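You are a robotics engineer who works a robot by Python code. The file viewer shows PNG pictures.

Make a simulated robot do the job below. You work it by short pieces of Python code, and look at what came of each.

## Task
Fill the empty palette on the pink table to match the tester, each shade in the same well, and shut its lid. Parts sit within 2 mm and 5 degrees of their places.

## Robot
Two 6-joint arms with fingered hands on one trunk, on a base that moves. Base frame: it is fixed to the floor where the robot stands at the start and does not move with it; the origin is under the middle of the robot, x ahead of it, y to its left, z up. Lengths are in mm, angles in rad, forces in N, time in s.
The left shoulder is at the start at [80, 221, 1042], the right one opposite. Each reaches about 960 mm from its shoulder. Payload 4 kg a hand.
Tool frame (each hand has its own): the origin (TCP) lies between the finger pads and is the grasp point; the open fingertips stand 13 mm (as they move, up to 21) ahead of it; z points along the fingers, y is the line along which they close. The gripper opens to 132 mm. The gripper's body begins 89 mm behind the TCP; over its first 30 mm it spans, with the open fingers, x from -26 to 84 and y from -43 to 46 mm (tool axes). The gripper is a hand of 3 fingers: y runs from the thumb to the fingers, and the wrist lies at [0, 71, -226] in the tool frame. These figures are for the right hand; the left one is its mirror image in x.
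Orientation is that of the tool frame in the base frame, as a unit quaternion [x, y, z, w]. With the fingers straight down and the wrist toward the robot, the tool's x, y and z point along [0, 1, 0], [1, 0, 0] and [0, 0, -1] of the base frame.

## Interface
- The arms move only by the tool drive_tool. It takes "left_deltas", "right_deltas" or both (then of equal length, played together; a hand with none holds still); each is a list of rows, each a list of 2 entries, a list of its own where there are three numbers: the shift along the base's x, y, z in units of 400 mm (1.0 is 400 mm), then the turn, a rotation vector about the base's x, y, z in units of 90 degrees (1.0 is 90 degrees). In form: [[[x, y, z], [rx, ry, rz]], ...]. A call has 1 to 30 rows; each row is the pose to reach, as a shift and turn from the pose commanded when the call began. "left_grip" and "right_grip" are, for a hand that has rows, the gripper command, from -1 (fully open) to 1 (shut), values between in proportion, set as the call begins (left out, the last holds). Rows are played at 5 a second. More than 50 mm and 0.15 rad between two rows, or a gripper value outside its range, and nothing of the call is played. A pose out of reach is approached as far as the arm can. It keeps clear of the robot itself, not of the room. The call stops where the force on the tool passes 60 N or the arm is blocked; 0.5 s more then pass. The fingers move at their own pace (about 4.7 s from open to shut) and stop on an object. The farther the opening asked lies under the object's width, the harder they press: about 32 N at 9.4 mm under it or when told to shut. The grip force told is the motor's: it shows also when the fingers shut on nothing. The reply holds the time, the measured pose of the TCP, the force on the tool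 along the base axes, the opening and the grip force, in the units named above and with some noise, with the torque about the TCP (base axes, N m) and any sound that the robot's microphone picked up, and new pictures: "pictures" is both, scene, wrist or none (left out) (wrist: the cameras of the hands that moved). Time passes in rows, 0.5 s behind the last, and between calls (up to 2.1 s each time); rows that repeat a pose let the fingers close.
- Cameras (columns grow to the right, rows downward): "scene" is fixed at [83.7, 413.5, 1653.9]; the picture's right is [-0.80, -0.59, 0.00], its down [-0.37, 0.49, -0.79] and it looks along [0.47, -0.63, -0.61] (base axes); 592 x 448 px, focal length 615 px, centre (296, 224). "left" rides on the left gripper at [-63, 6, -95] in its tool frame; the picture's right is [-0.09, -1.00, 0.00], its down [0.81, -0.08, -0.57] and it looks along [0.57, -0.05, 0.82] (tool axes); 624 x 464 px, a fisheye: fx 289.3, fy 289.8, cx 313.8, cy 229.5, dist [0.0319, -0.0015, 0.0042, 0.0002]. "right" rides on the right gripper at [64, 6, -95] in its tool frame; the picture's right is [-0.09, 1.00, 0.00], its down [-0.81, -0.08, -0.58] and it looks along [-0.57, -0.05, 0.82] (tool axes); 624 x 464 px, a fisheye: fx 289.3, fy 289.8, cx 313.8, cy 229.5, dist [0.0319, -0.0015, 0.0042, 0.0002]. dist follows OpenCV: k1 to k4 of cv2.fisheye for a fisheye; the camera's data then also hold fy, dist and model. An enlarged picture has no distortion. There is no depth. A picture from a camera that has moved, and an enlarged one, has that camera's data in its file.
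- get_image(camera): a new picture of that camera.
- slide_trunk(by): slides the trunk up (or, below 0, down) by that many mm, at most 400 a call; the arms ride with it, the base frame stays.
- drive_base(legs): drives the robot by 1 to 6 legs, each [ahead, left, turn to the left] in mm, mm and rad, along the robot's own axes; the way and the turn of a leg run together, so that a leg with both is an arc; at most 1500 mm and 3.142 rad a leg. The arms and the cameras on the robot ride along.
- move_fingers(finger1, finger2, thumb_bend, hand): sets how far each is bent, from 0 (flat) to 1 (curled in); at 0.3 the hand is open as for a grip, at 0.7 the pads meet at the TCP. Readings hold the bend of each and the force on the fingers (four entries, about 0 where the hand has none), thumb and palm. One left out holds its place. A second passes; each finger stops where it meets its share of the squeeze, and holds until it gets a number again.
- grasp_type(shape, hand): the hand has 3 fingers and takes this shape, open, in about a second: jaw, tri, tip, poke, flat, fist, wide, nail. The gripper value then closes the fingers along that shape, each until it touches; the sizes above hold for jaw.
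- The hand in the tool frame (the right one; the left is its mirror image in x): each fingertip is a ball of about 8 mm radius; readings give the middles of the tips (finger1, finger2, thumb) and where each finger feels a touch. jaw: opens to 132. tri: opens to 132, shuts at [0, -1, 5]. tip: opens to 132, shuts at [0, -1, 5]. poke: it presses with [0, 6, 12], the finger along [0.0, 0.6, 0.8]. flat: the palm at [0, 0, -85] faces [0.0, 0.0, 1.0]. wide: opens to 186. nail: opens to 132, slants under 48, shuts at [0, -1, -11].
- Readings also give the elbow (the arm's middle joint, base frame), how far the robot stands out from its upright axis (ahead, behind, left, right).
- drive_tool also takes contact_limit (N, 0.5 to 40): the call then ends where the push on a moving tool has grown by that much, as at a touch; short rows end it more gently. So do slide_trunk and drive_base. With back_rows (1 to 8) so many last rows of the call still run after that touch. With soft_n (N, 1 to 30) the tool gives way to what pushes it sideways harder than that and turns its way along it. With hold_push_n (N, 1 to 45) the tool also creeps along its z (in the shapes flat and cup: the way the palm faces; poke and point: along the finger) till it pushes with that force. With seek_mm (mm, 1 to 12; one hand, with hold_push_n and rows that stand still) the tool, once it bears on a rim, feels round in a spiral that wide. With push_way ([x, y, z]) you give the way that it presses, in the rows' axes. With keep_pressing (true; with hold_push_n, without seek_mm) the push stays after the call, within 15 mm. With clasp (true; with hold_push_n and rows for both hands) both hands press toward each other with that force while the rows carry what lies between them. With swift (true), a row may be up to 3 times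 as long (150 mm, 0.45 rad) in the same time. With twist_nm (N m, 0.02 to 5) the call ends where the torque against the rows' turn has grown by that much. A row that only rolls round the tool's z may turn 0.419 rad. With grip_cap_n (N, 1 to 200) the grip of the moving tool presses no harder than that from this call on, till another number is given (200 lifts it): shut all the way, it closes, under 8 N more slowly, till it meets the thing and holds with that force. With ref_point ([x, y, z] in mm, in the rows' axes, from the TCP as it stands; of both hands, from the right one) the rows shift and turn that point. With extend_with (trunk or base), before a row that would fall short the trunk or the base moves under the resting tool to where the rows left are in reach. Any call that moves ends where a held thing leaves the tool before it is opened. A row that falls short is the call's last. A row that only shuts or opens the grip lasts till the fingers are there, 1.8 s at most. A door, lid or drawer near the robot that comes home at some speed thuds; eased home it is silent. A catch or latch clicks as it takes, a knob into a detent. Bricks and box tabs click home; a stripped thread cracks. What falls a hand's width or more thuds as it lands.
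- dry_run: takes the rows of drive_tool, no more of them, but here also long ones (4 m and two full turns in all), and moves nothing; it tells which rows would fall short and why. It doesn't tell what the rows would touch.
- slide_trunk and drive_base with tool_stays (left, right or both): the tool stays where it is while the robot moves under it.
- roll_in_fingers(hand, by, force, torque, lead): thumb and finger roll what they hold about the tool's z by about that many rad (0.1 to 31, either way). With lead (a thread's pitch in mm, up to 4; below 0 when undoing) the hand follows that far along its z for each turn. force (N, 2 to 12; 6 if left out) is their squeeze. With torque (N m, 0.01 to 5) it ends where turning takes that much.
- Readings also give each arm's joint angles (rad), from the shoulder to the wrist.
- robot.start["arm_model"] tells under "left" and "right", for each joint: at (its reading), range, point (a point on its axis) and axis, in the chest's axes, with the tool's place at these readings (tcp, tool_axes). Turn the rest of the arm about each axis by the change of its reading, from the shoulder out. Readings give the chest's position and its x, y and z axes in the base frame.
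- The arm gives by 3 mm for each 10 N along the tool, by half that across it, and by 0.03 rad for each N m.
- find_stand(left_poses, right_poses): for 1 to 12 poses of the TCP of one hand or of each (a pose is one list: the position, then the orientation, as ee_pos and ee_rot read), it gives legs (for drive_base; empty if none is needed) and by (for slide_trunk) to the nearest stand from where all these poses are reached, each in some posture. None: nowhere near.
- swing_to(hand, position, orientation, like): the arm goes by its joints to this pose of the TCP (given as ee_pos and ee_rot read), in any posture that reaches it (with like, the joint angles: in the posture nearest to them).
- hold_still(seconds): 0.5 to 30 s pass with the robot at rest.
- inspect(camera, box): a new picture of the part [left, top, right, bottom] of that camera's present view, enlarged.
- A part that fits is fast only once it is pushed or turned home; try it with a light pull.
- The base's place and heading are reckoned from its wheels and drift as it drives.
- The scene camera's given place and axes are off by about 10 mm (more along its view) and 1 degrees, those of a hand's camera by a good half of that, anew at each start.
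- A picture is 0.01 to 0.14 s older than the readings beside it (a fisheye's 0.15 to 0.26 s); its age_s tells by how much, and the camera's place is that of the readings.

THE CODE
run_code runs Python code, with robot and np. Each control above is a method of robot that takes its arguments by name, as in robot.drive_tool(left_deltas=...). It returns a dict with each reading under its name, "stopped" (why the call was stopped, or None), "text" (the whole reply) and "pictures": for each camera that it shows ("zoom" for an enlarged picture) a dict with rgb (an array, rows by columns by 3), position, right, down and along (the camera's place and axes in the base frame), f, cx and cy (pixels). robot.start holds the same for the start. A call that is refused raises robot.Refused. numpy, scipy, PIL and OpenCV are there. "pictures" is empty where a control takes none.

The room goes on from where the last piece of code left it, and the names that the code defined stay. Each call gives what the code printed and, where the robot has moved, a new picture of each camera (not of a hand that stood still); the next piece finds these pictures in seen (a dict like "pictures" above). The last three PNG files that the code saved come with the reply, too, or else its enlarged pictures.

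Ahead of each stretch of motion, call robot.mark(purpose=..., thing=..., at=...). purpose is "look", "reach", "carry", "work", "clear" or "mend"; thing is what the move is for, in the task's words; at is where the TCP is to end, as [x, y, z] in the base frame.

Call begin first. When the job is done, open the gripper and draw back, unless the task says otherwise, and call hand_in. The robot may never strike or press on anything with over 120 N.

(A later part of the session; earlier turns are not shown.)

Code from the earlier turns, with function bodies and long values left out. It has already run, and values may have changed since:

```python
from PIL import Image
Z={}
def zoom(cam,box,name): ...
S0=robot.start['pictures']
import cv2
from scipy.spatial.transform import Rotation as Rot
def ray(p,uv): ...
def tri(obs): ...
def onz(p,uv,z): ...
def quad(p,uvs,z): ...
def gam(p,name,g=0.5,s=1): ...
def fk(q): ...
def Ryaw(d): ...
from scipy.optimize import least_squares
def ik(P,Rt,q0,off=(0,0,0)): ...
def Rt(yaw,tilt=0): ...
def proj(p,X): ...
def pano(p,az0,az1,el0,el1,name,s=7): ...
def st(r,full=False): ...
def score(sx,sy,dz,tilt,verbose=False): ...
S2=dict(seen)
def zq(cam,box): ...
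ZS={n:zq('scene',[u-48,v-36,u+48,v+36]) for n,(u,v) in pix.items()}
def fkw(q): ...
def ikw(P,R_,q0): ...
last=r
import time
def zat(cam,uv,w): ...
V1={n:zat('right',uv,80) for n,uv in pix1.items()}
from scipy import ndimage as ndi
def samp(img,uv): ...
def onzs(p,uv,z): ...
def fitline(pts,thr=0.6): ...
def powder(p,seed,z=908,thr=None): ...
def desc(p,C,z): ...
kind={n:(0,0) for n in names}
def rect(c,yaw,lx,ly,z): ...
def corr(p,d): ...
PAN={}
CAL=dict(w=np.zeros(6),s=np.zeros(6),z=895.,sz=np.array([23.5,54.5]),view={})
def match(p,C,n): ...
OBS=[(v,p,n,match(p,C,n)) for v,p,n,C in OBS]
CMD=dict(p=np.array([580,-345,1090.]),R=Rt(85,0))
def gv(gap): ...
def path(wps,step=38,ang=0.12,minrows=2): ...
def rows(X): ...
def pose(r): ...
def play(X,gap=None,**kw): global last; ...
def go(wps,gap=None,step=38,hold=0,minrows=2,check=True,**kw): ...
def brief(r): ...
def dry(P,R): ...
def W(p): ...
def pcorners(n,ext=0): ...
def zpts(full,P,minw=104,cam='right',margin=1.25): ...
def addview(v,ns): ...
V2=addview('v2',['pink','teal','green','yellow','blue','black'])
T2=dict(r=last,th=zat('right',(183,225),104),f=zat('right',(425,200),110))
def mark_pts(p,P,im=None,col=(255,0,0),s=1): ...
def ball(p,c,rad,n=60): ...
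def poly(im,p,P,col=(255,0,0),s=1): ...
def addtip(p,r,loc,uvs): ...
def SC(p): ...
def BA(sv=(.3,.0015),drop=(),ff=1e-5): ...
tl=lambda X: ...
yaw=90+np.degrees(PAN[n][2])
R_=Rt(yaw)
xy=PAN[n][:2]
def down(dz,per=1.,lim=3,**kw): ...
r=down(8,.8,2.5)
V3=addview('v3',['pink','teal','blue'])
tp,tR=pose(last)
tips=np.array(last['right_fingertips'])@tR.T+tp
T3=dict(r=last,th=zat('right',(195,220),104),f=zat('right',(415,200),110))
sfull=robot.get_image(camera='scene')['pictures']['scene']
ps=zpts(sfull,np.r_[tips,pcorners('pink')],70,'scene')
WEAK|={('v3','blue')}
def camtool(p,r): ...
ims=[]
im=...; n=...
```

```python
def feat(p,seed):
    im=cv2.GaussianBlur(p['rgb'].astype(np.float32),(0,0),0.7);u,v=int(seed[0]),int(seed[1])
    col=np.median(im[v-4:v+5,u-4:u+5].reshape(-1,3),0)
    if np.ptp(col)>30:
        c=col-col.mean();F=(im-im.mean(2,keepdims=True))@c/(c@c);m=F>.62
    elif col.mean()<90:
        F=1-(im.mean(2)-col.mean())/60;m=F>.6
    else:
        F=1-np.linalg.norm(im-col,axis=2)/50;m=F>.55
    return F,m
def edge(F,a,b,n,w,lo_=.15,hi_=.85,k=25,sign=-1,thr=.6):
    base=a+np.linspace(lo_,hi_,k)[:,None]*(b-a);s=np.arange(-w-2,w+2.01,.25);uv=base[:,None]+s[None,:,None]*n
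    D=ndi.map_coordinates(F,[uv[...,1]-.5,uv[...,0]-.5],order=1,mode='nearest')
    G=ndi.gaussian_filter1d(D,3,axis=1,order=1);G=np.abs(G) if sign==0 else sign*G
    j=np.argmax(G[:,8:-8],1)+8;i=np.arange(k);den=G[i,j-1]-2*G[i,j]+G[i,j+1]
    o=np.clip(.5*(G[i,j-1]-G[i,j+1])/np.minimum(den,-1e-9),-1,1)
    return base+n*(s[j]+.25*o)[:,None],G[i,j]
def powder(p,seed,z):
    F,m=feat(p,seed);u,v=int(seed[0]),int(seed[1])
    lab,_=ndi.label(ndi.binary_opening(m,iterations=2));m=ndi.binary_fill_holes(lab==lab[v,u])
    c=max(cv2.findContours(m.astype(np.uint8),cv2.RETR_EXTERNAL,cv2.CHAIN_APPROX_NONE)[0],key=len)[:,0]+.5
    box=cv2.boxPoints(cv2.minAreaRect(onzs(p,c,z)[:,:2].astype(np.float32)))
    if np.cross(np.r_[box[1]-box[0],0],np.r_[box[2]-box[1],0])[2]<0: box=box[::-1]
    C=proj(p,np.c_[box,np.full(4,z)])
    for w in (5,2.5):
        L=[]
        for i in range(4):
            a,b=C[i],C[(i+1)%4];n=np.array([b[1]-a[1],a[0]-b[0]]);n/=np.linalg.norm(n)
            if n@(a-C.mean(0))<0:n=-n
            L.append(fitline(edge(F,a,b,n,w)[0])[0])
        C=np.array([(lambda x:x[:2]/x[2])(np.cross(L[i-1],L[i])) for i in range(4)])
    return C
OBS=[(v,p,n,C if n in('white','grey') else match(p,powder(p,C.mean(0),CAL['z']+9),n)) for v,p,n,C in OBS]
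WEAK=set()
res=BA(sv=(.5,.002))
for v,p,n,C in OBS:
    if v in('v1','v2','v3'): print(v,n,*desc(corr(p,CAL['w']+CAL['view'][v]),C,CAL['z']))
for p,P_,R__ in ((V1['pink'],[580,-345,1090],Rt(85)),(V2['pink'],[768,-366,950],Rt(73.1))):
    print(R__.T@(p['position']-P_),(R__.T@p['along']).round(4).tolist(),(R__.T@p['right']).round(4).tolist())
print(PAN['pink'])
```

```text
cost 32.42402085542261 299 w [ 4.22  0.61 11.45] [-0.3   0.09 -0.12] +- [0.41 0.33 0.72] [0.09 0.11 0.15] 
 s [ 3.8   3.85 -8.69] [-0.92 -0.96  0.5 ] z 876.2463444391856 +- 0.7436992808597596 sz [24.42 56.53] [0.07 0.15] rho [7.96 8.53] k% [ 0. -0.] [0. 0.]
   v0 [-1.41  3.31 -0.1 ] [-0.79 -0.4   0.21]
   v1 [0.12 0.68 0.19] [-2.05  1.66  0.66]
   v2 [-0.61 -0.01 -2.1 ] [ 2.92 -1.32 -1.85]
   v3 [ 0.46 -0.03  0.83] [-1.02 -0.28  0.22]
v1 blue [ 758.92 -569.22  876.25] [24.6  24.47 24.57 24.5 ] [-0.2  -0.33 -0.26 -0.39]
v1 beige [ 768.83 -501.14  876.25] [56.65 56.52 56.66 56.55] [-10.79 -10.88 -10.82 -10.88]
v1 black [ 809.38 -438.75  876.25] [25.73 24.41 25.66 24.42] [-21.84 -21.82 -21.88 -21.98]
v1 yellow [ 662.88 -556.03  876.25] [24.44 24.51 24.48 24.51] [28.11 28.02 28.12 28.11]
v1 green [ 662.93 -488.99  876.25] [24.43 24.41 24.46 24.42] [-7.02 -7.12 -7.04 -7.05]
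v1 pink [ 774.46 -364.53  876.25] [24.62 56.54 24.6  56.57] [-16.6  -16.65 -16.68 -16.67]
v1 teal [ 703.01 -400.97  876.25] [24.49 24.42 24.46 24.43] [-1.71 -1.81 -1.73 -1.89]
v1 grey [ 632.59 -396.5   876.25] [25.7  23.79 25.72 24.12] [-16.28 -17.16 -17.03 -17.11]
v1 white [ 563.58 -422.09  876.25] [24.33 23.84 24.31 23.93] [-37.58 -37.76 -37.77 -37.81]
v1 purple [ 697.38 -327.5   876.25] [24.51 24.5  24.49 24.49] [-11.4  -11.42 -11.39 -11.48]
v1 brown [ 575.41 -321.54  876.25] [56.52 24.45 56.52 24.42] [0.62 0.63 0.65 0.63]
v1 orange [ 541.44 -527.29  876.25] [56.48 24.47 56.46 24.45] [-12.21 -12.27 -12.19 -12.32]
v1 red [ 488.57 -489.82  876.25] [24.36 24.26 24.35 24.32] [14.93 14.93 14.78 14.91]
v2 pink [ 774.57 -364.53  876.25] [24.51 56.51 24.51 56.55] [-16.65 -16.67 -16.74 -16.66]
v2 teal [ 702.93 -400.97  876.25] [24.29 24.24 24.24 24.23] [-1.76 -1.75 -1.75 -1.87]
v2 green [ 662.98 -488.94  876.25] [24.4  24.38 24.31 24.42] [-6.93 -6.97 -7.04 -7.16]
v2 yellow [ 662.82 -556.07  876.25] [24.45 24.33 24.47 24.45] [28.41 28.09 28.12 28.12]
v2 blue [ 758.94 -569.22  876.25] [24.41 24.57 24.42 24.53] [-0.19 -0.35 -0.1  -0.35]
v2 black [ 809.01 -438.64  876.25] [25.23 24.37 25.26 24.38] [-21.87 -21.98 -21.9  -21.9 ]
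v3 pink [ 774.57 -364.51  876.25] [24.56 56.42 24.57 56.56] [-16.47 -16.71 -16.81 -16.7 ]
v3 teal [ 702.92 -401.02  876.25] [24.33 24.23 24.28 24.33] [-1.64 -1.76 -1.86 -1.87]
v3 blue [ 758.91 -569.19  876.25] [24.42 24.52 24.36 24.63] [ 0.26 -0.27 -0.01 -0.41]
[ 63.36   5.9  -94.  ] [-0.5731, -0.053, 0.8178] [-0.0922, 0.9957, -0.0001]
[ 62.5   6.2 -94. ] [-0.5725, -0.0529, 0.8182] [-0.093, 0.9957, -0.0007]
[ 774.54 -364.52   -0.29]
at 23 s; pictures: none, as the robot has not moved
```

```python
def grasp_pose(n,yaw,h):
    R_=Rt(yaw);return np.r_[PAN[n][:2],CAL['z']+4.7+h]+R_[:,1]*0.5,R_
yaw=90+np.degrees(PAN['pink'][2])
P,R_=grasp_pose('pink',yaw,1.5)
r=go([(P,R_)],check=False);brief(r)
def still(k=1): return np.tile(np.r_[CMD['p'],0,0,0],(k,1))
r=play(still(1),gap=0,grip_cap_n=6);brief(r)
```

```text
t 23.5 pos [ 774.3 -363.9  881.6] err [-0.38  0.14 -0.85] [ 0.    0.   -0.12] F [-0.1, 0.6, 0.2] gap 68.7 0.0 
  tips [[12.5, 42.7, 5.3], [-12.1, 41.9, 5.1], [-0.2, -43.1, 4.3]] [0.1, 0.1, 0.1, 0.0, 0.0, 0.1] q [0.815, 0.59, 0.0, 0.637, 2.423, 1.328, 1.826] chest 1551.5
  * right joints allow a turn about the tool's z of [0.175, -1.222]
t 24.8 pos [ 774.5 -364.2  881.6] err [-0.18 -0.16 -0.85] [ 0.    0.   -0.12] F [0.1, 0.2, 0.1] gap 54.8 5.6 
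  tips [[12.0, 35.4, 5.0], [-11.9, 36.0, 5.3], [0.1, -35.0, 4.1]] [2.9, 2.8, 0.0, 0.1, 5.4, 0.0] q [0.815, 0.59, 0.0, 0.637, 2.421, 1.328, 1.824] chest 1551.5
  * left_mean force [-0.02, 0.15, -0.11]
  * right_mean force [0.05, -0.11, 0.05]
  * right_touch [[11.6, 30.0, 6.9], [-11.3, 30.4, 6.9], [0.0, -28.5, 5.8]]
  * right joints allow a turn about the tool's z of [0.175, -1.222]
at 25 s; pictures: scene, right
```

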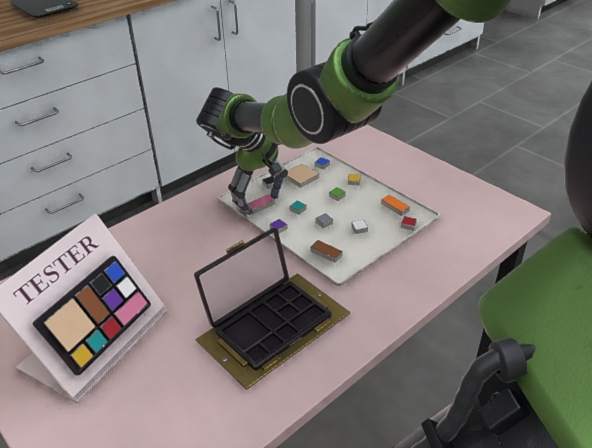

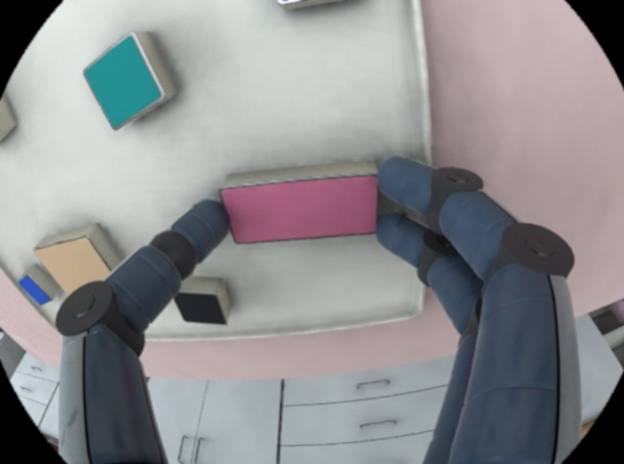

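```python
v1=lambda p:corr(p,CAL['w']+CAL['view']['v1'])
K=[]
for a,ua,ub in (('palR',(424,263),(246,688)),('palR',(247,124),(153,1039)),('palL',(138,240),(558,1041)),('palL',(302,386),(757,692))):
    X,e=tri([(SC(Z[a]),ua),(v1(V1['pal']),np.array(ub)/2)]);K.append(X);print(X,e)
K=np.array(K);e=np.roll(K,-1,0)-K;print(np.linalg.norm(e,axis=1),np.degrees(np.arctan2(e[:,1],e[:,0])))
# palette frame: u to the back, v to the left
PAL=dict(c=K.mean(0),yaw=np.arctan2(*(e[1]-e[3])[[1,0]])-np.pi/2,pitch=32.05,w=28.)
WELL=dict(beige=(.5,1.5),brown=(.5,0),black=(1,-1),blue=(1,-2),purple=(0,-1),white=(0,-2),yellow=(-1,2),teal=(-1,1),red=(-1,0),pink=(-1,-1.5))
def Rz(a): return Rot.from_euler('z',a).as_matrix()
def wellc(n,L=None):
    L=L or PAL;return L['c']+Rz(L['yaw'])@np.r_[np.array(WELL[n])*L['pitch'],0]
def wellrect(n,L=None,dz=0):
    L=L or PAL;return rect(wellc(n,L),L['yaw'],*(L['w']+L['pitch']*np.array(kind[n])),L['c'][2]+dz)
def big(p,g=.55,s=2): return cv2.resize(((p['rgb']/255.)**g*255).astype(np.uint8),None,fx=s,fy=s,interpolation=cv2.INTER_CUBIC)
for f_,p in (('a',SC(ZS['palB'])),('b',v1(V1['palR']))):
    im=big(p)
    for n in WELL: poly(im,p,wellrect(n),s=2)
    poly(im,p,wellrect('purple',dz=-5),(255,255,0),s=2)
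    Image.fromarray(im).save(f_+'.png')
print(PAL,np.degrees(PAL['yaw']),wellc('pink'))
for ua,ub in (((474,50),(820/2,1226/2)),((50,287),(820/2,1226/2))):
    print(tri([(SC(Z['lid']),ua),(v1(V1['pal']),ub)]))
```

```text
[ 482.42 -185.13  874.89] [0.04622967952991894, 0.04622967953011419]
[ 572.21 -202.26  876.34] [0.009473889706793777, 0.00947388970692653]
[599.98 -49.11 875.21] [0.38630516335831583, 0.386305163358598]
[510.6  -33.09 876.37] [0.09987877002928966, 0.09987877002902787]
[ 91.42 155.65  90.8  154.63] [ -10.8    79.72  169.84 -100.5 ]
{'c': array([ 541.3, -117.4,  875.7]), 'yaw': np.float64(-0.18133927979359643), 'pitch': 32.05, 'w': 28.0} -10.389975392115046 [ 501.11 -158.9   875.7 ]
(array([ 579.2 , -162.6 , 1046.55]), [18.047451212922635, 18.047451212922354])
(array([641.07, -48.19, 979.48]), [2.2648880076085143, 2.264888007608546])
at 25 s; pictures: a.png, b.png
```

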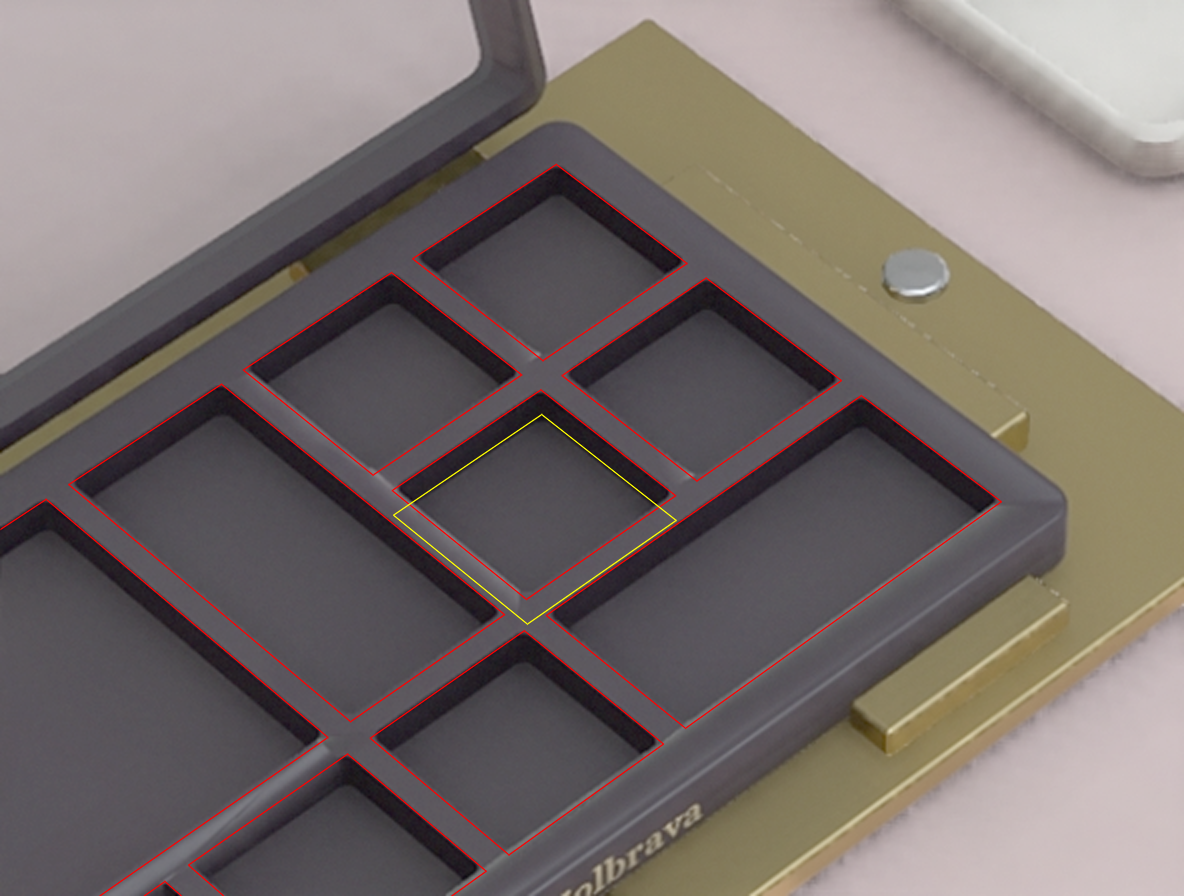

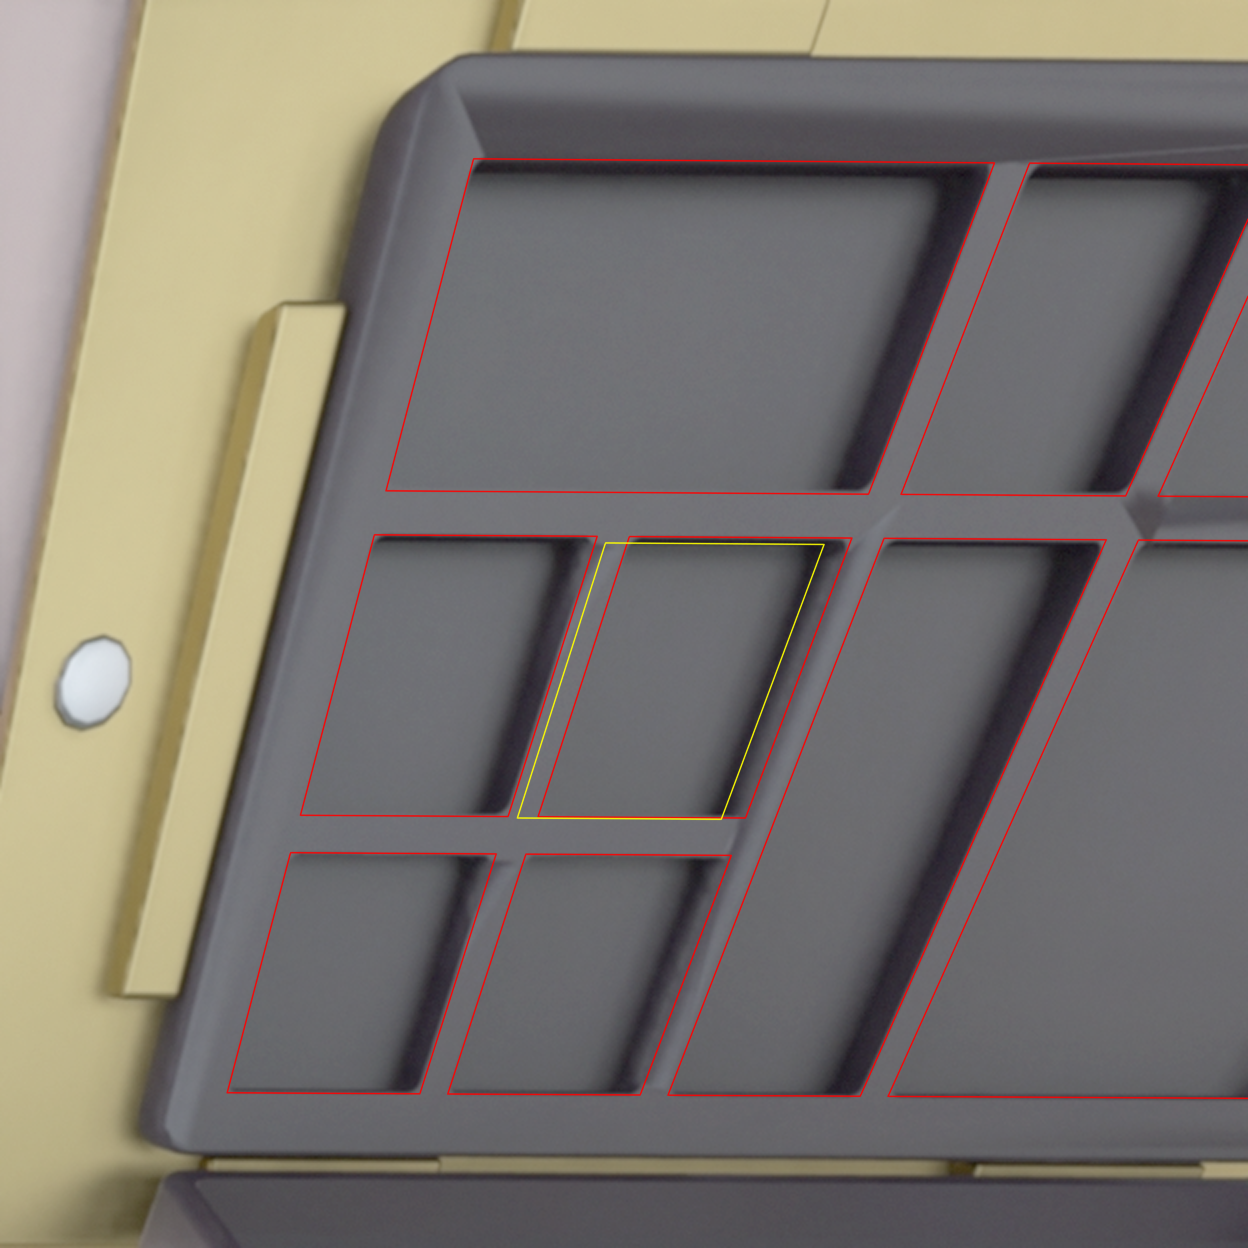

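```python
def lidpts():
    u0,v0=56.,87.;s,v=np.meshgrid(np.linspace(0,1,15),np.linspace(-v0,v0,25));out=[]
    for th in (0,10):
        out.append(np.c_[(u0+th+30*s).ravel(),v.ravel(),(108*s).ravel()])
    return np.vstack(out)@Rz(PAL['yaw']).T+PAL['c']
def lidclear(X,gap):
    Lp=lidpts();m=1e9;g=gap/2
    B=[([-21,-g-24,-25],[21,g+30,14]),([-25,-g*.6-52,-140],[25,g*.6+52,-25]),([25,-25,-135],[92,35,-65]),([-50,-55,-200],[50,75,-85])]
    for x in X:
        R=Rot.from_rotvec(x[3:]).as_matrix()@CMD['R'];L=(Lp-x[:3])@R
        for a,b in B: m=min(m,np.linalg.norm(np.maximum(0,np.maximum(a-L,L-b)),axis=1).min())
    return m
def ease(X):
    a=X[-2] if len(X)>1 else np.r_[CMD['p'],0,0,0]
    return np.vstack([X[:-1],a+(X[-1]-a)*.85,a+(X[-1]-a)*.985,X[-1]])
R_=Rt(90+np.degrees(PAL['yaw']));P=wellc('pink')+[0,0,24]
X=ease(path([([772,-364,905],CMD['R']),([735,-358,932],CMD['R']),([560,-315,938],R_),([503,-215,930],R_),(P+[0,-6,14],R_),(P,R_)]))
print(len(X),lidclear(X,56),robot.dry_run(right_deltas=rows(X))['text'])
robot.mark(purpose='carry',thing='pink pan',at=(wellc('pink')+[0,0,14]).tolist())
if lidclear(X,56)>12:
    r=play(X);brief(r)
```

```text
16 32.88884018060192 every row is in reach
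right fingertips at the last pose, as now bent (base frame): [[495.0, -121.0, 895.0], [519.0, -126.0, 895.0], [494.0, -193.0, 896.0]]
t 28.8 pos [ 499.9 -157.6  899.9] err [-1.21  1.3   0.2 ] [-0.12 -0.1   0.06] F [-0.2, -1.3, -0.2] gap 54.8 5.8 
  tips [[12.0, 35.4, 5.0], [-11.9, 36.0, 5.3], [0.1, -35.0, 4.1]] [3.0, 2.9, 0.0, 0.0, 5.6, 0.1] q [0.293, -0.316, 0.0, 1.829, 2.501, 1.805, 1.958] chest 1552.2
  * right_touch [[11.1, 30.0, 7.5], [-12.0, 30.4, 6.5], [0.1, -29.5, 5.7]]
  * right joints allow a turn about the tool's z of [0.349, -0.698]
at 29 s; pictures: scene, right
```

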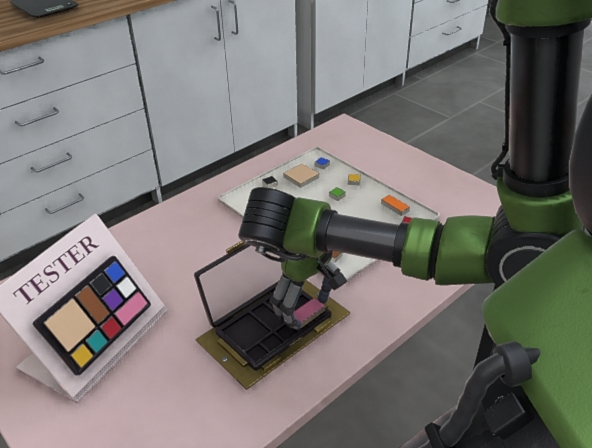

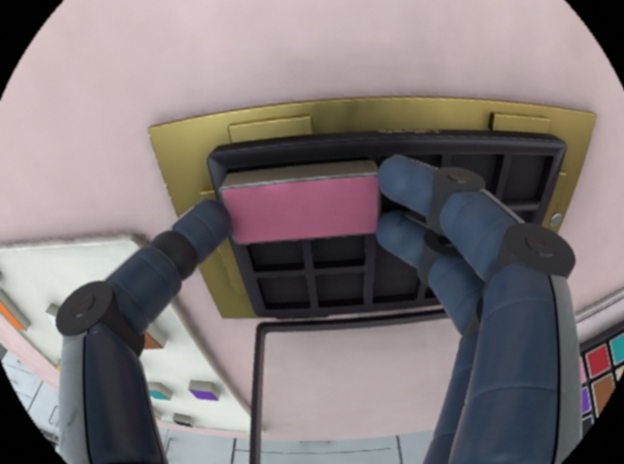

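```python
A=dict(pan=zat('right',(302,195),190),back=zat('right',(320,270),160),left=zat('right',(490,160),190))
full=robot.get_image(camera='right')['pictures']['right']
sfull=robot.get_image(camera='scene')['pictures']['scene']
A['s']=zpts(sfull,np.r_[wellrect('pink'),wellrect('pink',dz=20)],90,'scene')
ims=[]
for k in ('pan','back','left'):
    p=W(A[k]);im=big(p,s=2)
    if k!='pan':
        for n in WELL: poly(im,p,wellrect(n),s=2)
    ims.append(im)
Image.fromarray(ims[0]).save('a.png');Image.fromarray(np.hstack(ims[1:])).save('b.png');Image.fromarray(big(A['s'])).save('c.png')
```

```text
at 29 s; pictures: a.png, c.png
```

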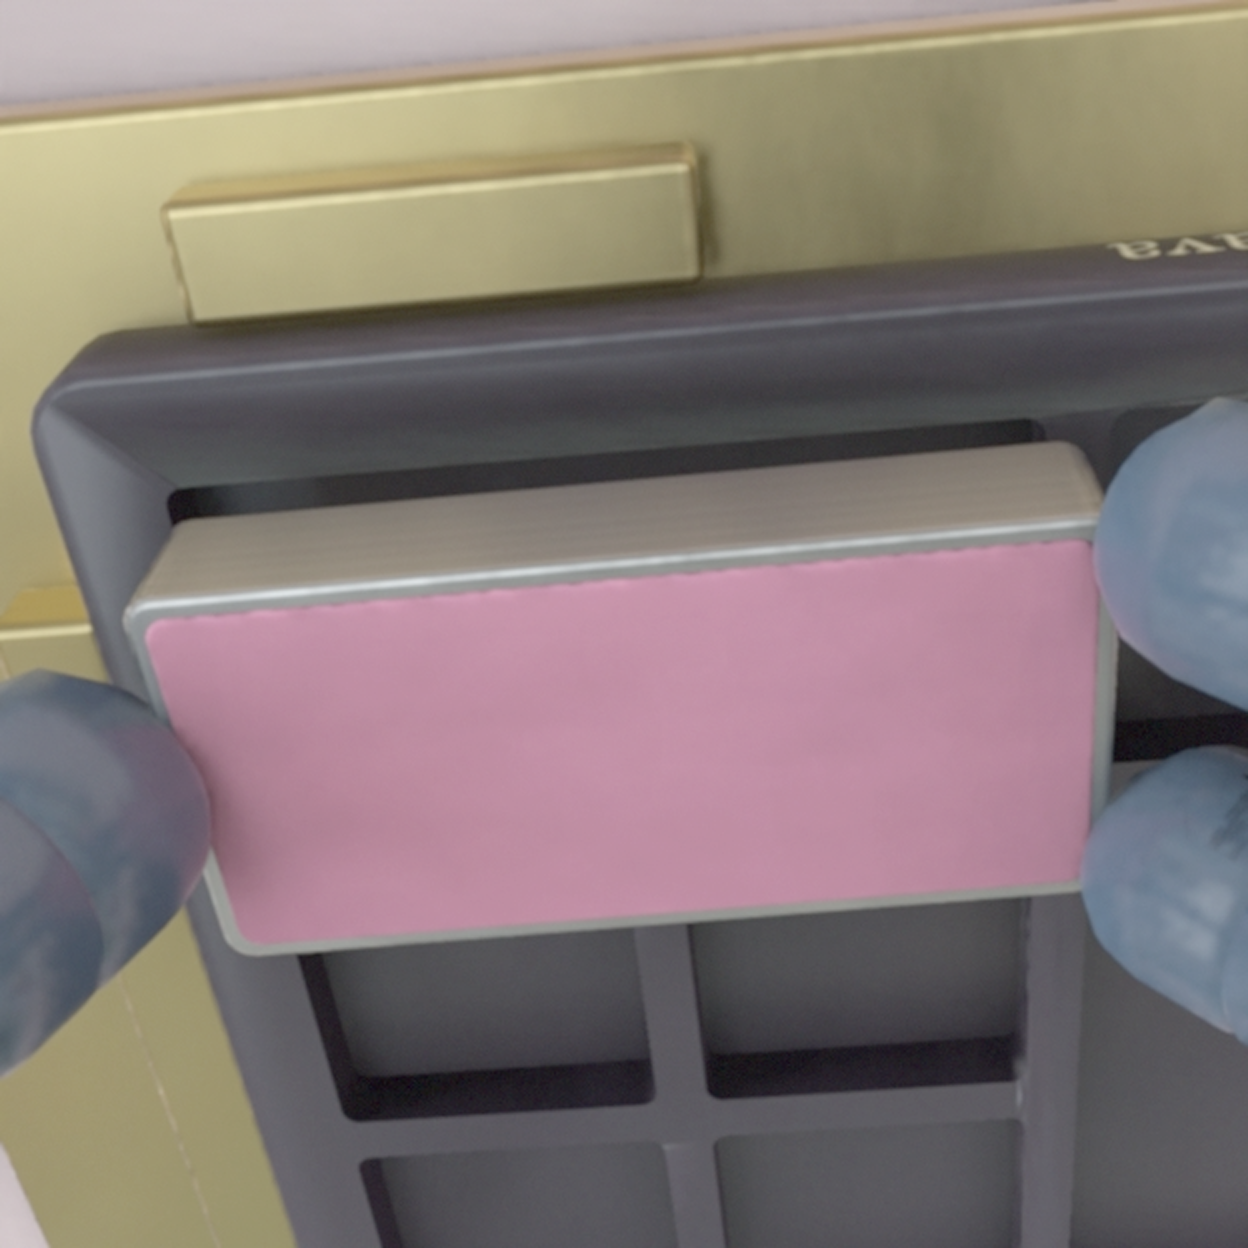

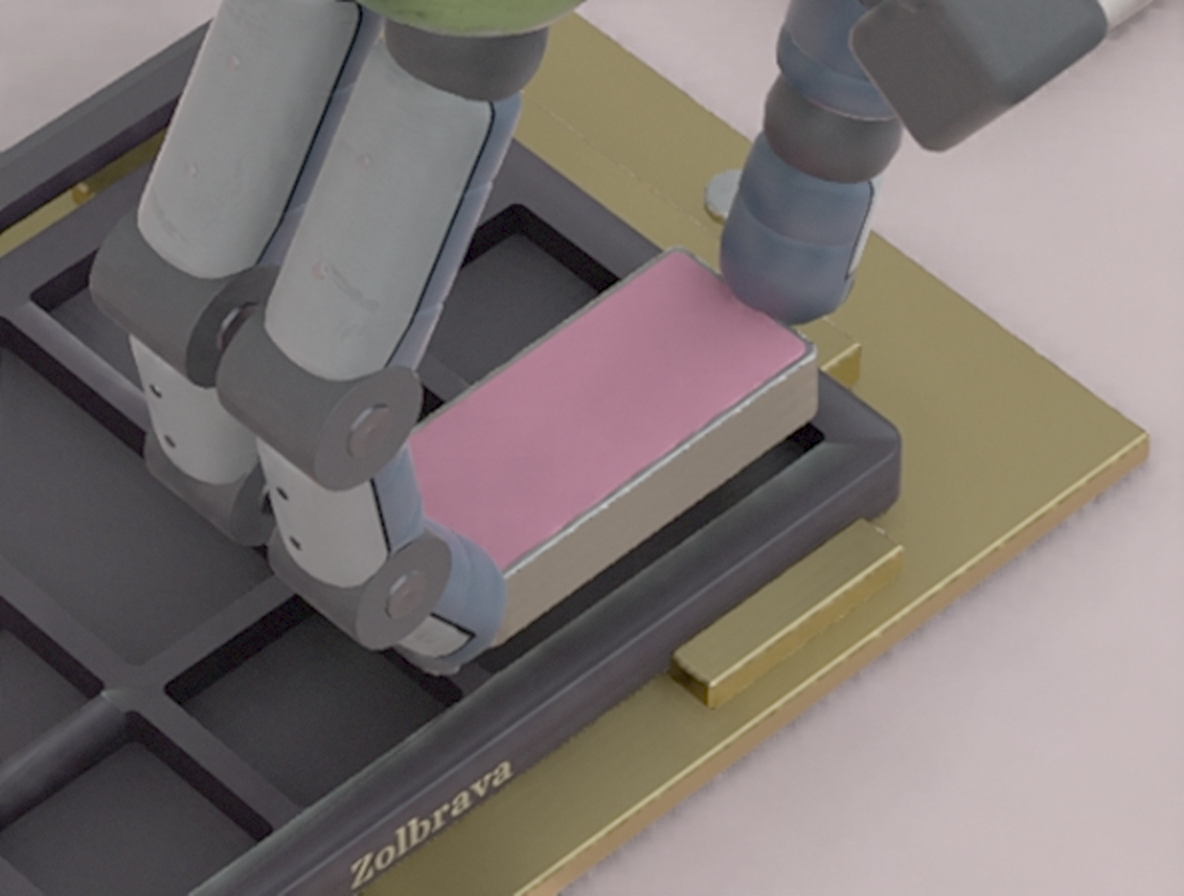

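```python
PW=dict(rim=1.0,h=12.0)
PLACED={}
def sides(lx,ly,step=1.2,m=2.5):
    P=[];N=[]
    for ax,(a,b) in enumerate(((lx,ly),(ly,lx))):
        t=np.arange(-b/2+m,b/2-m+.01,step)
        for s in (-1,1):
            p=np.zeros((len(t),3));p[:,ax]=s*a/2;p[:,1-ax]=t;n=np.zeros((len(t),3));n[:,ax]=s;P.append(p);N.append(n)
    return np.vstack(P),np.vstack(N)
def search(p,F,X,N,T,wmm,sign,gmin):
    u=proj(p,X);t=proj(p,X+T*.5)-u;n=np.c_[t[:,1],-t[:,0]];n/=np.linalg.norm(n,axis=1)[:,None]
    sc=np.sum((proj(p,X+N*.1)-u)*n,1)/.1;n*=np.sign(sc)[:,None];sc=np.abs(sc)
    w=np.maximum(wmm*sc,1.5);s=np.arange(-min(w.max(),30)-3,min(w.max(),30)+3.01,.25);uv=u[:,None]+s[None,:,None]*n[:,None]
    D=ndi.map_coordinates(F,[uv[...,1]-.5,uv[...,0]-.5],order=1,mode='nearest')
    G=sign*ndi.gaussian_filter1d(D,3,axis=1,order=1)*4
    j=np.argmax(np.where(np.abs(s)[None]<=np.minimum(w,30)[:,None],G,-1e9),1);i=np.arange(len(u));den=G[i,j-1]-2*G[i,j]+G[i,j+1]
    ok=(G[i,j]>gmin)&(G[i,j]>=G[i,j-1])&(G[i,j]>=G[i,j+1])
    m=u+n*(s[j]+.25*np.clip(.5*(G[i,j-1]-G[i,j+1])/np.minimum(den,-1e-9),-1,1))[:,None]
    H,Wd=F.shape;ok&=(m[:,0]>6)&(m[:,1]>6)&(m[:,0]<Wd-6)&(m[:,1]<H-6)&((X-p['position'])@p['along']>5)
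    return m,n,ok
def handcaps(r):
    tp,tR=pose(r);C=[]
    for i,t in enumerate(np.array(r['right_fingertips'])):
        s=-1 if i==2 else 1
        J=np.array([t,t+[0,s*11.5,-19.5],[t[0],s*(33+.58*abs(t[1])),-50],[t[0],s*30,-100]])@tR.T+tp
        for a,b,rad in zip(J[:-1],J[1:],(10.5,14,16)): C+=[(a+(b-a)*k,rad-(1.5 if (rad<11 and k==0) else 0)) for k in np.linspace(0,1,7)]
    return C
def occl(p,X,caps,boxes=()):
    o=p['position'];d=X-o;L=np.linalg.norm(d,axis=1);d=d/L[:,None];m=np.zeros(len(X),bool)
    for c,rad in caps: m|=np.linalg.norm(np.cross(d,c-o),axis=1)<rad
    for c,R,h in boxes:
        ol=R.T@(o-c);dl=d@R;t1=(-h-ol)/dl;t2=(h-ol)/dl
        a=np.minimum(t1,t2).max(1);b=np.maximum(t1,t2).min(1);m|=(a<b)&(a<L-.3)
    return m
def panbox(n,c,R,e=.5): return c-R[:,2]*PW['h']/2,R,np.r_[CAL['sz'][list(kind[n])]/2+PW['rim'],PW['h']/2]+e
def cam6(p,d,piv):
    Rr=Rot.from_rotvec(d[3:]).as_matrix();q=dict(p)
    q.update(position=Rr@(p['position']-piv)+piv+d[:3],right=Rr@p['right'],down=Rr@p['down'],along=Rr@p['along']);return q
def panpose(n,x): return wellc(n)+Rz(PAL['yaw'])@x[:3],Rz(PAL['yaw'])@Rot.from_rotvec(x[3:]).as_matrix()
def wellpts(n,pitch,w):
    P,N=sides(*(27.3+32.05*np.array(kind[n])));P=P+N*((w-27.3)/2+(pitch-32.05)/2*(np.abs(N[:,:2])@np.array(kind[n])))[:,None]
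    Rp=Rz(PAL['yaw']);return (P+np.r_[np.array(WELL[n])*pitch,0])@Rp.T+PAL['c'],N@Rp.T
def panfeat(p,n,c):
    im=cv2.GaussianBlur(p['rgb'].astype(np.float32),(0,0),0.7)
    if n=='black': return -im.mean(2)/60,im
    if n=='white': return im.mean(2)/60,im
    k=COL[n]-COL[n].mean();return (im-im.mean(2,keepdims=True))@k/(k@k),im
COL={n:np.median(p['rgb'][int(C.mean(0)[1])-5:int(C.mean(0)[1])+5,int(C.mean(0)[0])-5:int(C.mean(0)[0])+5].reshape(-1,3),0) for v,p,n,C in OBS if v=='v1'}
def track(pics,n,x0,r,free=False,d0=None,wins=(2.2,1.2,.6,.4),show=True):
    # pics: list of (group, calibrated picture); group 0 hand camera, 1 scene
    piv=wellc(n);caps=handcaps(r);others=[k for k in PLACED if k!=n]
    th=np.r_[np.zeros(12) if d0 is None else d0,x0,PAL['pitch'],PAL['w']]
    Lum=[np.log(cv2.GaussianBlur(p['rgb'].astype(np.float32),(0,0),0.8).mean(2)+12) for g,p in pics]
    FF={(i,k):panfeat(p,k,None) for i,(g,p) in enumerate(pics) for k in [n]+others}
    for wmm in wins:
        Ms=[];c,R=panpose(n,th[12:18]);bx={k:panbox(k,*panpose(k,PLACED[k])) for k in others};bx[n]=panbox(n,c,R,.4+wmm*.5)
        for i,(g,p0) in enumerate(pics):
            p=cam6(p0,th[6*g:6*g+6],piv)
            for k in WELL:
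                if k in others: continue
                X,N=wellpts(k,*th[18:]);m,nn,ok=search(p,Lum[i],X,N,np.cross([0,0,1],N),min(wmm,1.9),1,.035)
                ok&=~occl(p,X,caps,bx.values())&(samp(p['rgb'],m+nn*3).max(1)<125)
                if ok.any(): Ms.append((i,g,'w',k,ok,m[ok],nn[ok],None))
            for k in [n]+others:
                ck,Rk=(c,R) if k==n else panpose(k,PLACED[k])
                Pl,Nl=sides(*CAL['sz'][list(kind[k])],m=1.8);X=Pl@Rk.T+ck;N=Nl@Rk.T
                m,nn,ok=search(p,FF[i,k][0],X,N,np.cross(Rk[:,2],N),wmm,-1,.08)
                ok&=~occl(p,X,caps,[b for kk,b in bx.items() if kk==n and k!=n])
                if ok.any() and (k==n or k not in('white','black')): Ms.append((i,g,'p',k,ok,m[ok],nn[ok],Pl[ok]))
        def f(t,parts=False):
            res=[]
            cams=[cam6(p0,t[6*g:6*g+6],piv) for g,p0 in pics]
            for i,g,ty,k,ok,m,nn,Pl in Ms:
                if ty=='w': X=wellpts(k,*t[18:])[0][ok]
                else:
                    ck,Rk=panpose(k,t[12:18] if k==n else PLACED[k]);X=Pl@Rk.T+ck
                res.append(np.sum((proj(cams[i],X)-m)*nn,1))
            if parts: return res
            e=np.concatenate(res);sc=max(.6,wmm*1.5);e=np.sign(e)*sc*np.sqrt(np.log1p((e/sc)**2))/1.2
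            return np.r_[e,t[:6]/np.r_[[1.5]*3,[.002]*3],t[6:12]/np.r_[[1.]*3,[.001]*3],(t[12:18]-x0)/np.r_[[3]*3,[.03]*3],(t[18:]-[PAL['pitch'],PAL['w']])/(1 if free else 1e-3)]
        s_=least_squares(f,th,x_scale='jac',max_nfev=25);th=s_.x
    sd=np.sqrt(np.diag(np.linalg.inv(s_.jac.T@s_.jac)));res=f(th,True)
    x=th[12:18];bot=x[:3]-Rot.from_rotvec(x[3:]).as_matrix()[:,2]*PW['h']
    print(n,'cam',th[:3],th[3:6]*1e3,'scene',th[6:9],'pitch,w',th[18:],'med',round(float(np.median(np.abs(np.concatenate(res)))),2),'N',sum(map(len,res)))
    print('  pan top(back,left,up)',x[:3],'deg',np.degrees(x[3:]),'+-',sd[12:15],np.degrees(sd[15:18]),'bottom',bot)
    if show:
        ims=[]
        for i,(g,p0) in enumerate(pics):
            p=cam6(p0,th[6*g:6*g+6],piv);im=big(p,.65,1)
            for (ii,_,ty,k,ok,m,nn,_),e in zip(Ms,res):
                if ii==i:
                    for uv,ee in zip(m,e): cv2.circle(im,(int(uv[0]),int(uv[1])),1,(0,255,0) if abs(ee)<1 else (255,0,0),-1)
            c,R=panpose(n,x);hb=panbox(n,c,R,0)[2]
            poly(im,p,rect(np.zeros(2),0,2*hb[0],2*hb[1],-PW['h'])@R.T+c,(255,255,0))
            ims.append(np.pad(im,((0,624-im.shape[0]),(0,624-im.shape[1]),(0,0))))
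        if len(ims)%2: ims.append(ims[0]*0)
        Image.fromarray(np.vstack([np.hstack(ims[j:j+2]) for j in range(0,len(ims),2)])).save('track.png')
    return th,bot
PAL['w']=27.3
def guess(n,r,h=6.):
    tp,tR=pose(r);return np.r_[Rz(PAL['yaw']).T@(tp-[0,0,h]-wellc(n)),0,0,0]
pics=[(0,W(A['pan'])),(0,W(A['back'])),(0,W(A['left'])),(1,SC(A['s']))]
t0=time.time()
th,bot=track(pics[:3],'pink',guess('pink',last),last,free=True,show=False)
th,bot=track(pics,'pink',guess('pink',last),last,free=True)
print(time.time()-t0, 'cam in cmd frame',CMD['R'].T@(A['pan']['position']-CMD['p']))
```

```text
pink cam [-0.26  1.86  0.14] [-2.97 -2.66  2.98] scene [-0. -0.  0.] pitch,w [31.94 27.56] med 0.15 N 704
  pan top(back,left,up) [-1.09  2.14 18.4 ] deg [-0.4  -0.66  0.45] +- [0.77 0.32 0.94] [0.35 0.18 0.23] bottom [-0.96  2.05  6.4 ]
pink cam [-0.53  1.8   0.41] [-2.79 -3.17  3.  ] scene [-0.2   0.08 -0.26] pitch,w [32.03 27.63] med 0.14 N 1014
  pan top(back,left,up) [-1.37  2.03 18.69] deg [-0.49 -0.69  0.37] +- [0.13 0.09 0.17] [0.34 0.15 0.22] bottom [-1.22  1.93  6.69]
4.002155542373657 cam in cmd frame [ 64.2    6.33 -94.5 ]
at 29 s; pictures: track.png
```

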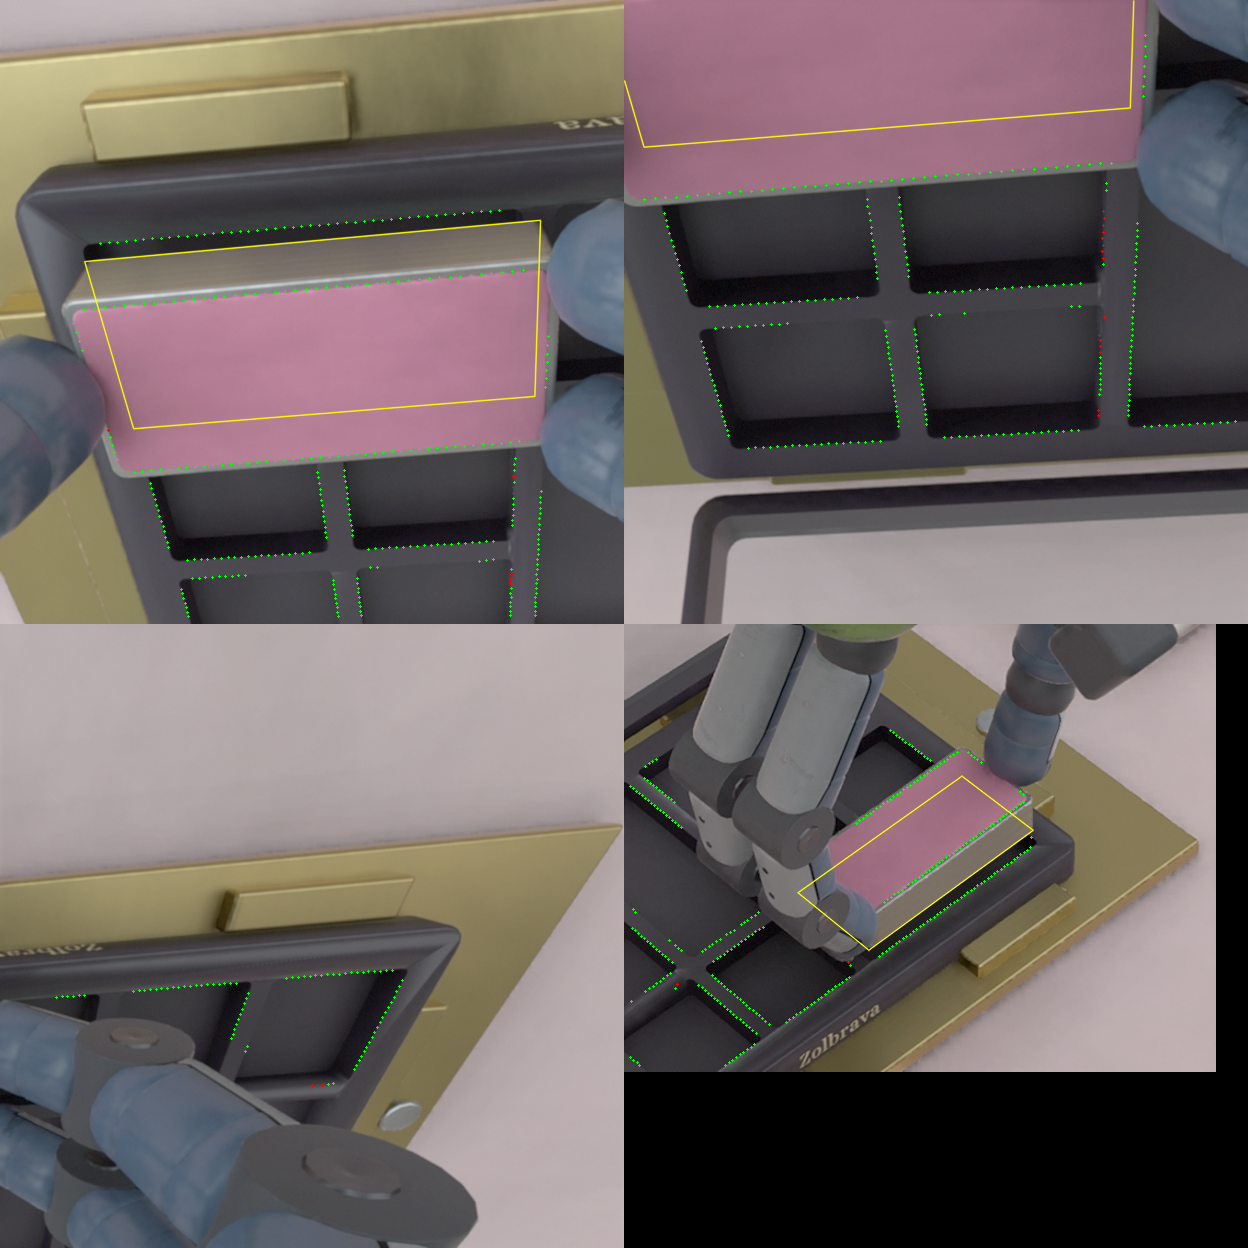

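```python
PAL['pitch'],PAL['w']=32.03,27.62
def target(n,x,height,tilt=False,off=(0,0)):
    c,R=panpose(n,x);b=c-R[:,2]*PW['h']
    Rc=Rz(PAL['yaw'])@R.T if tilt else Rz(-x[5])
    nb=wellc(n)+Rz(PAL['yaw'])@np.r_[off,height]
    xn=np.r_[Rz(PAL['yaw']).T@(nb+Rc@(c-b)-wellc(n)),Rot.from_matrix(Rz(PAL['yaw']).T@Rc@R).as_rotvec()]
    return nb+Rc@(CMD['p']-b),Rc@CMD['R'],xn
def measure(n,x0,r=None,extra=(),**kw):
    global A
    r=r or last
    full=robot.get_image(camera='right')['pictures']['right']
    c,R=panpose(n,x0);Pp=np.r_[rect(np.zeros(2),0,*(CAL['sz'][list(kind[n])]+6),0)@R.T+c,wellrect(n)]
    A=[zpts(full,Pp,margin=1.15)]
    uv=proj(W(full),wellc(n)*.5+PAL['c']*.5);A.append(zat('right',uv,260))
    A+=[zat('right',e[:2],e[2]) for e in extra]
    A.append(zpts(S2['scene'],Pp,88,'scene'))
    return track([(0,W(p)) for p in A[:-1]]+[(1,SC(A[-1]))],n,x0,r,**kw)
def fine(P,R_,k=3):
    f=np.array({2:[.8,1],3:[.6,.95,1],4:[.45,.85,.98,1]}[k])[:,None]
    return np.c_[CMD['p']+f*(P-CMD['p']),f*Rot.from_matrix(R_@CMD['R'].T).as_rotvec()]
P,R_,xn=target('pink',th[12:18],1.2)
r=play(fine(P,R_));brief(r)
th,bot=measure('pink',xn)
```

```text
t 29.6 pos [ 500.2 -161.3  895.5] err [-1.75 -0.28  1.29] [-0.23  0.02 -0.13] F [-0.3, 0.4, -0.8] gap 54.8 6.2 
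  tips [[12.0, 35.4, 5.0], [-11.9, 36.0, 5.3], [0.1, -35.0, 4.1]] [2.9, 3.0, 0.0, 0.1, 5.7, 0.1] q [0.307, -0.311, 0.0, 1.808, 2.503, 1.789, 1.962] chest 1552.2
  * right_touch [[11.0, 30.3, 6.8], [-11.2, 29.7, 6.4], [-0.8, -29.2, 5.8]]
  * right joints allow a turn about the tool's z of [0.349, -0.698]
pink cam [-1.29 -0.1   1.  ] [-2.73 -2.48  5.54] scene [-0.18  0.06 -0.19] pitch,w [32.03 27.62] med 0.13 N 781
  pan top(back,left,up) [ 0.63 -1.28 13.01] deg [-0.48 -2.08  0.05] +- [0.25 0.34 0.38] [0.48 0.43 0.28] bottom [ 1.07 -1.38  1.02]
at 30 s; pictures: scene, right, track.png
```

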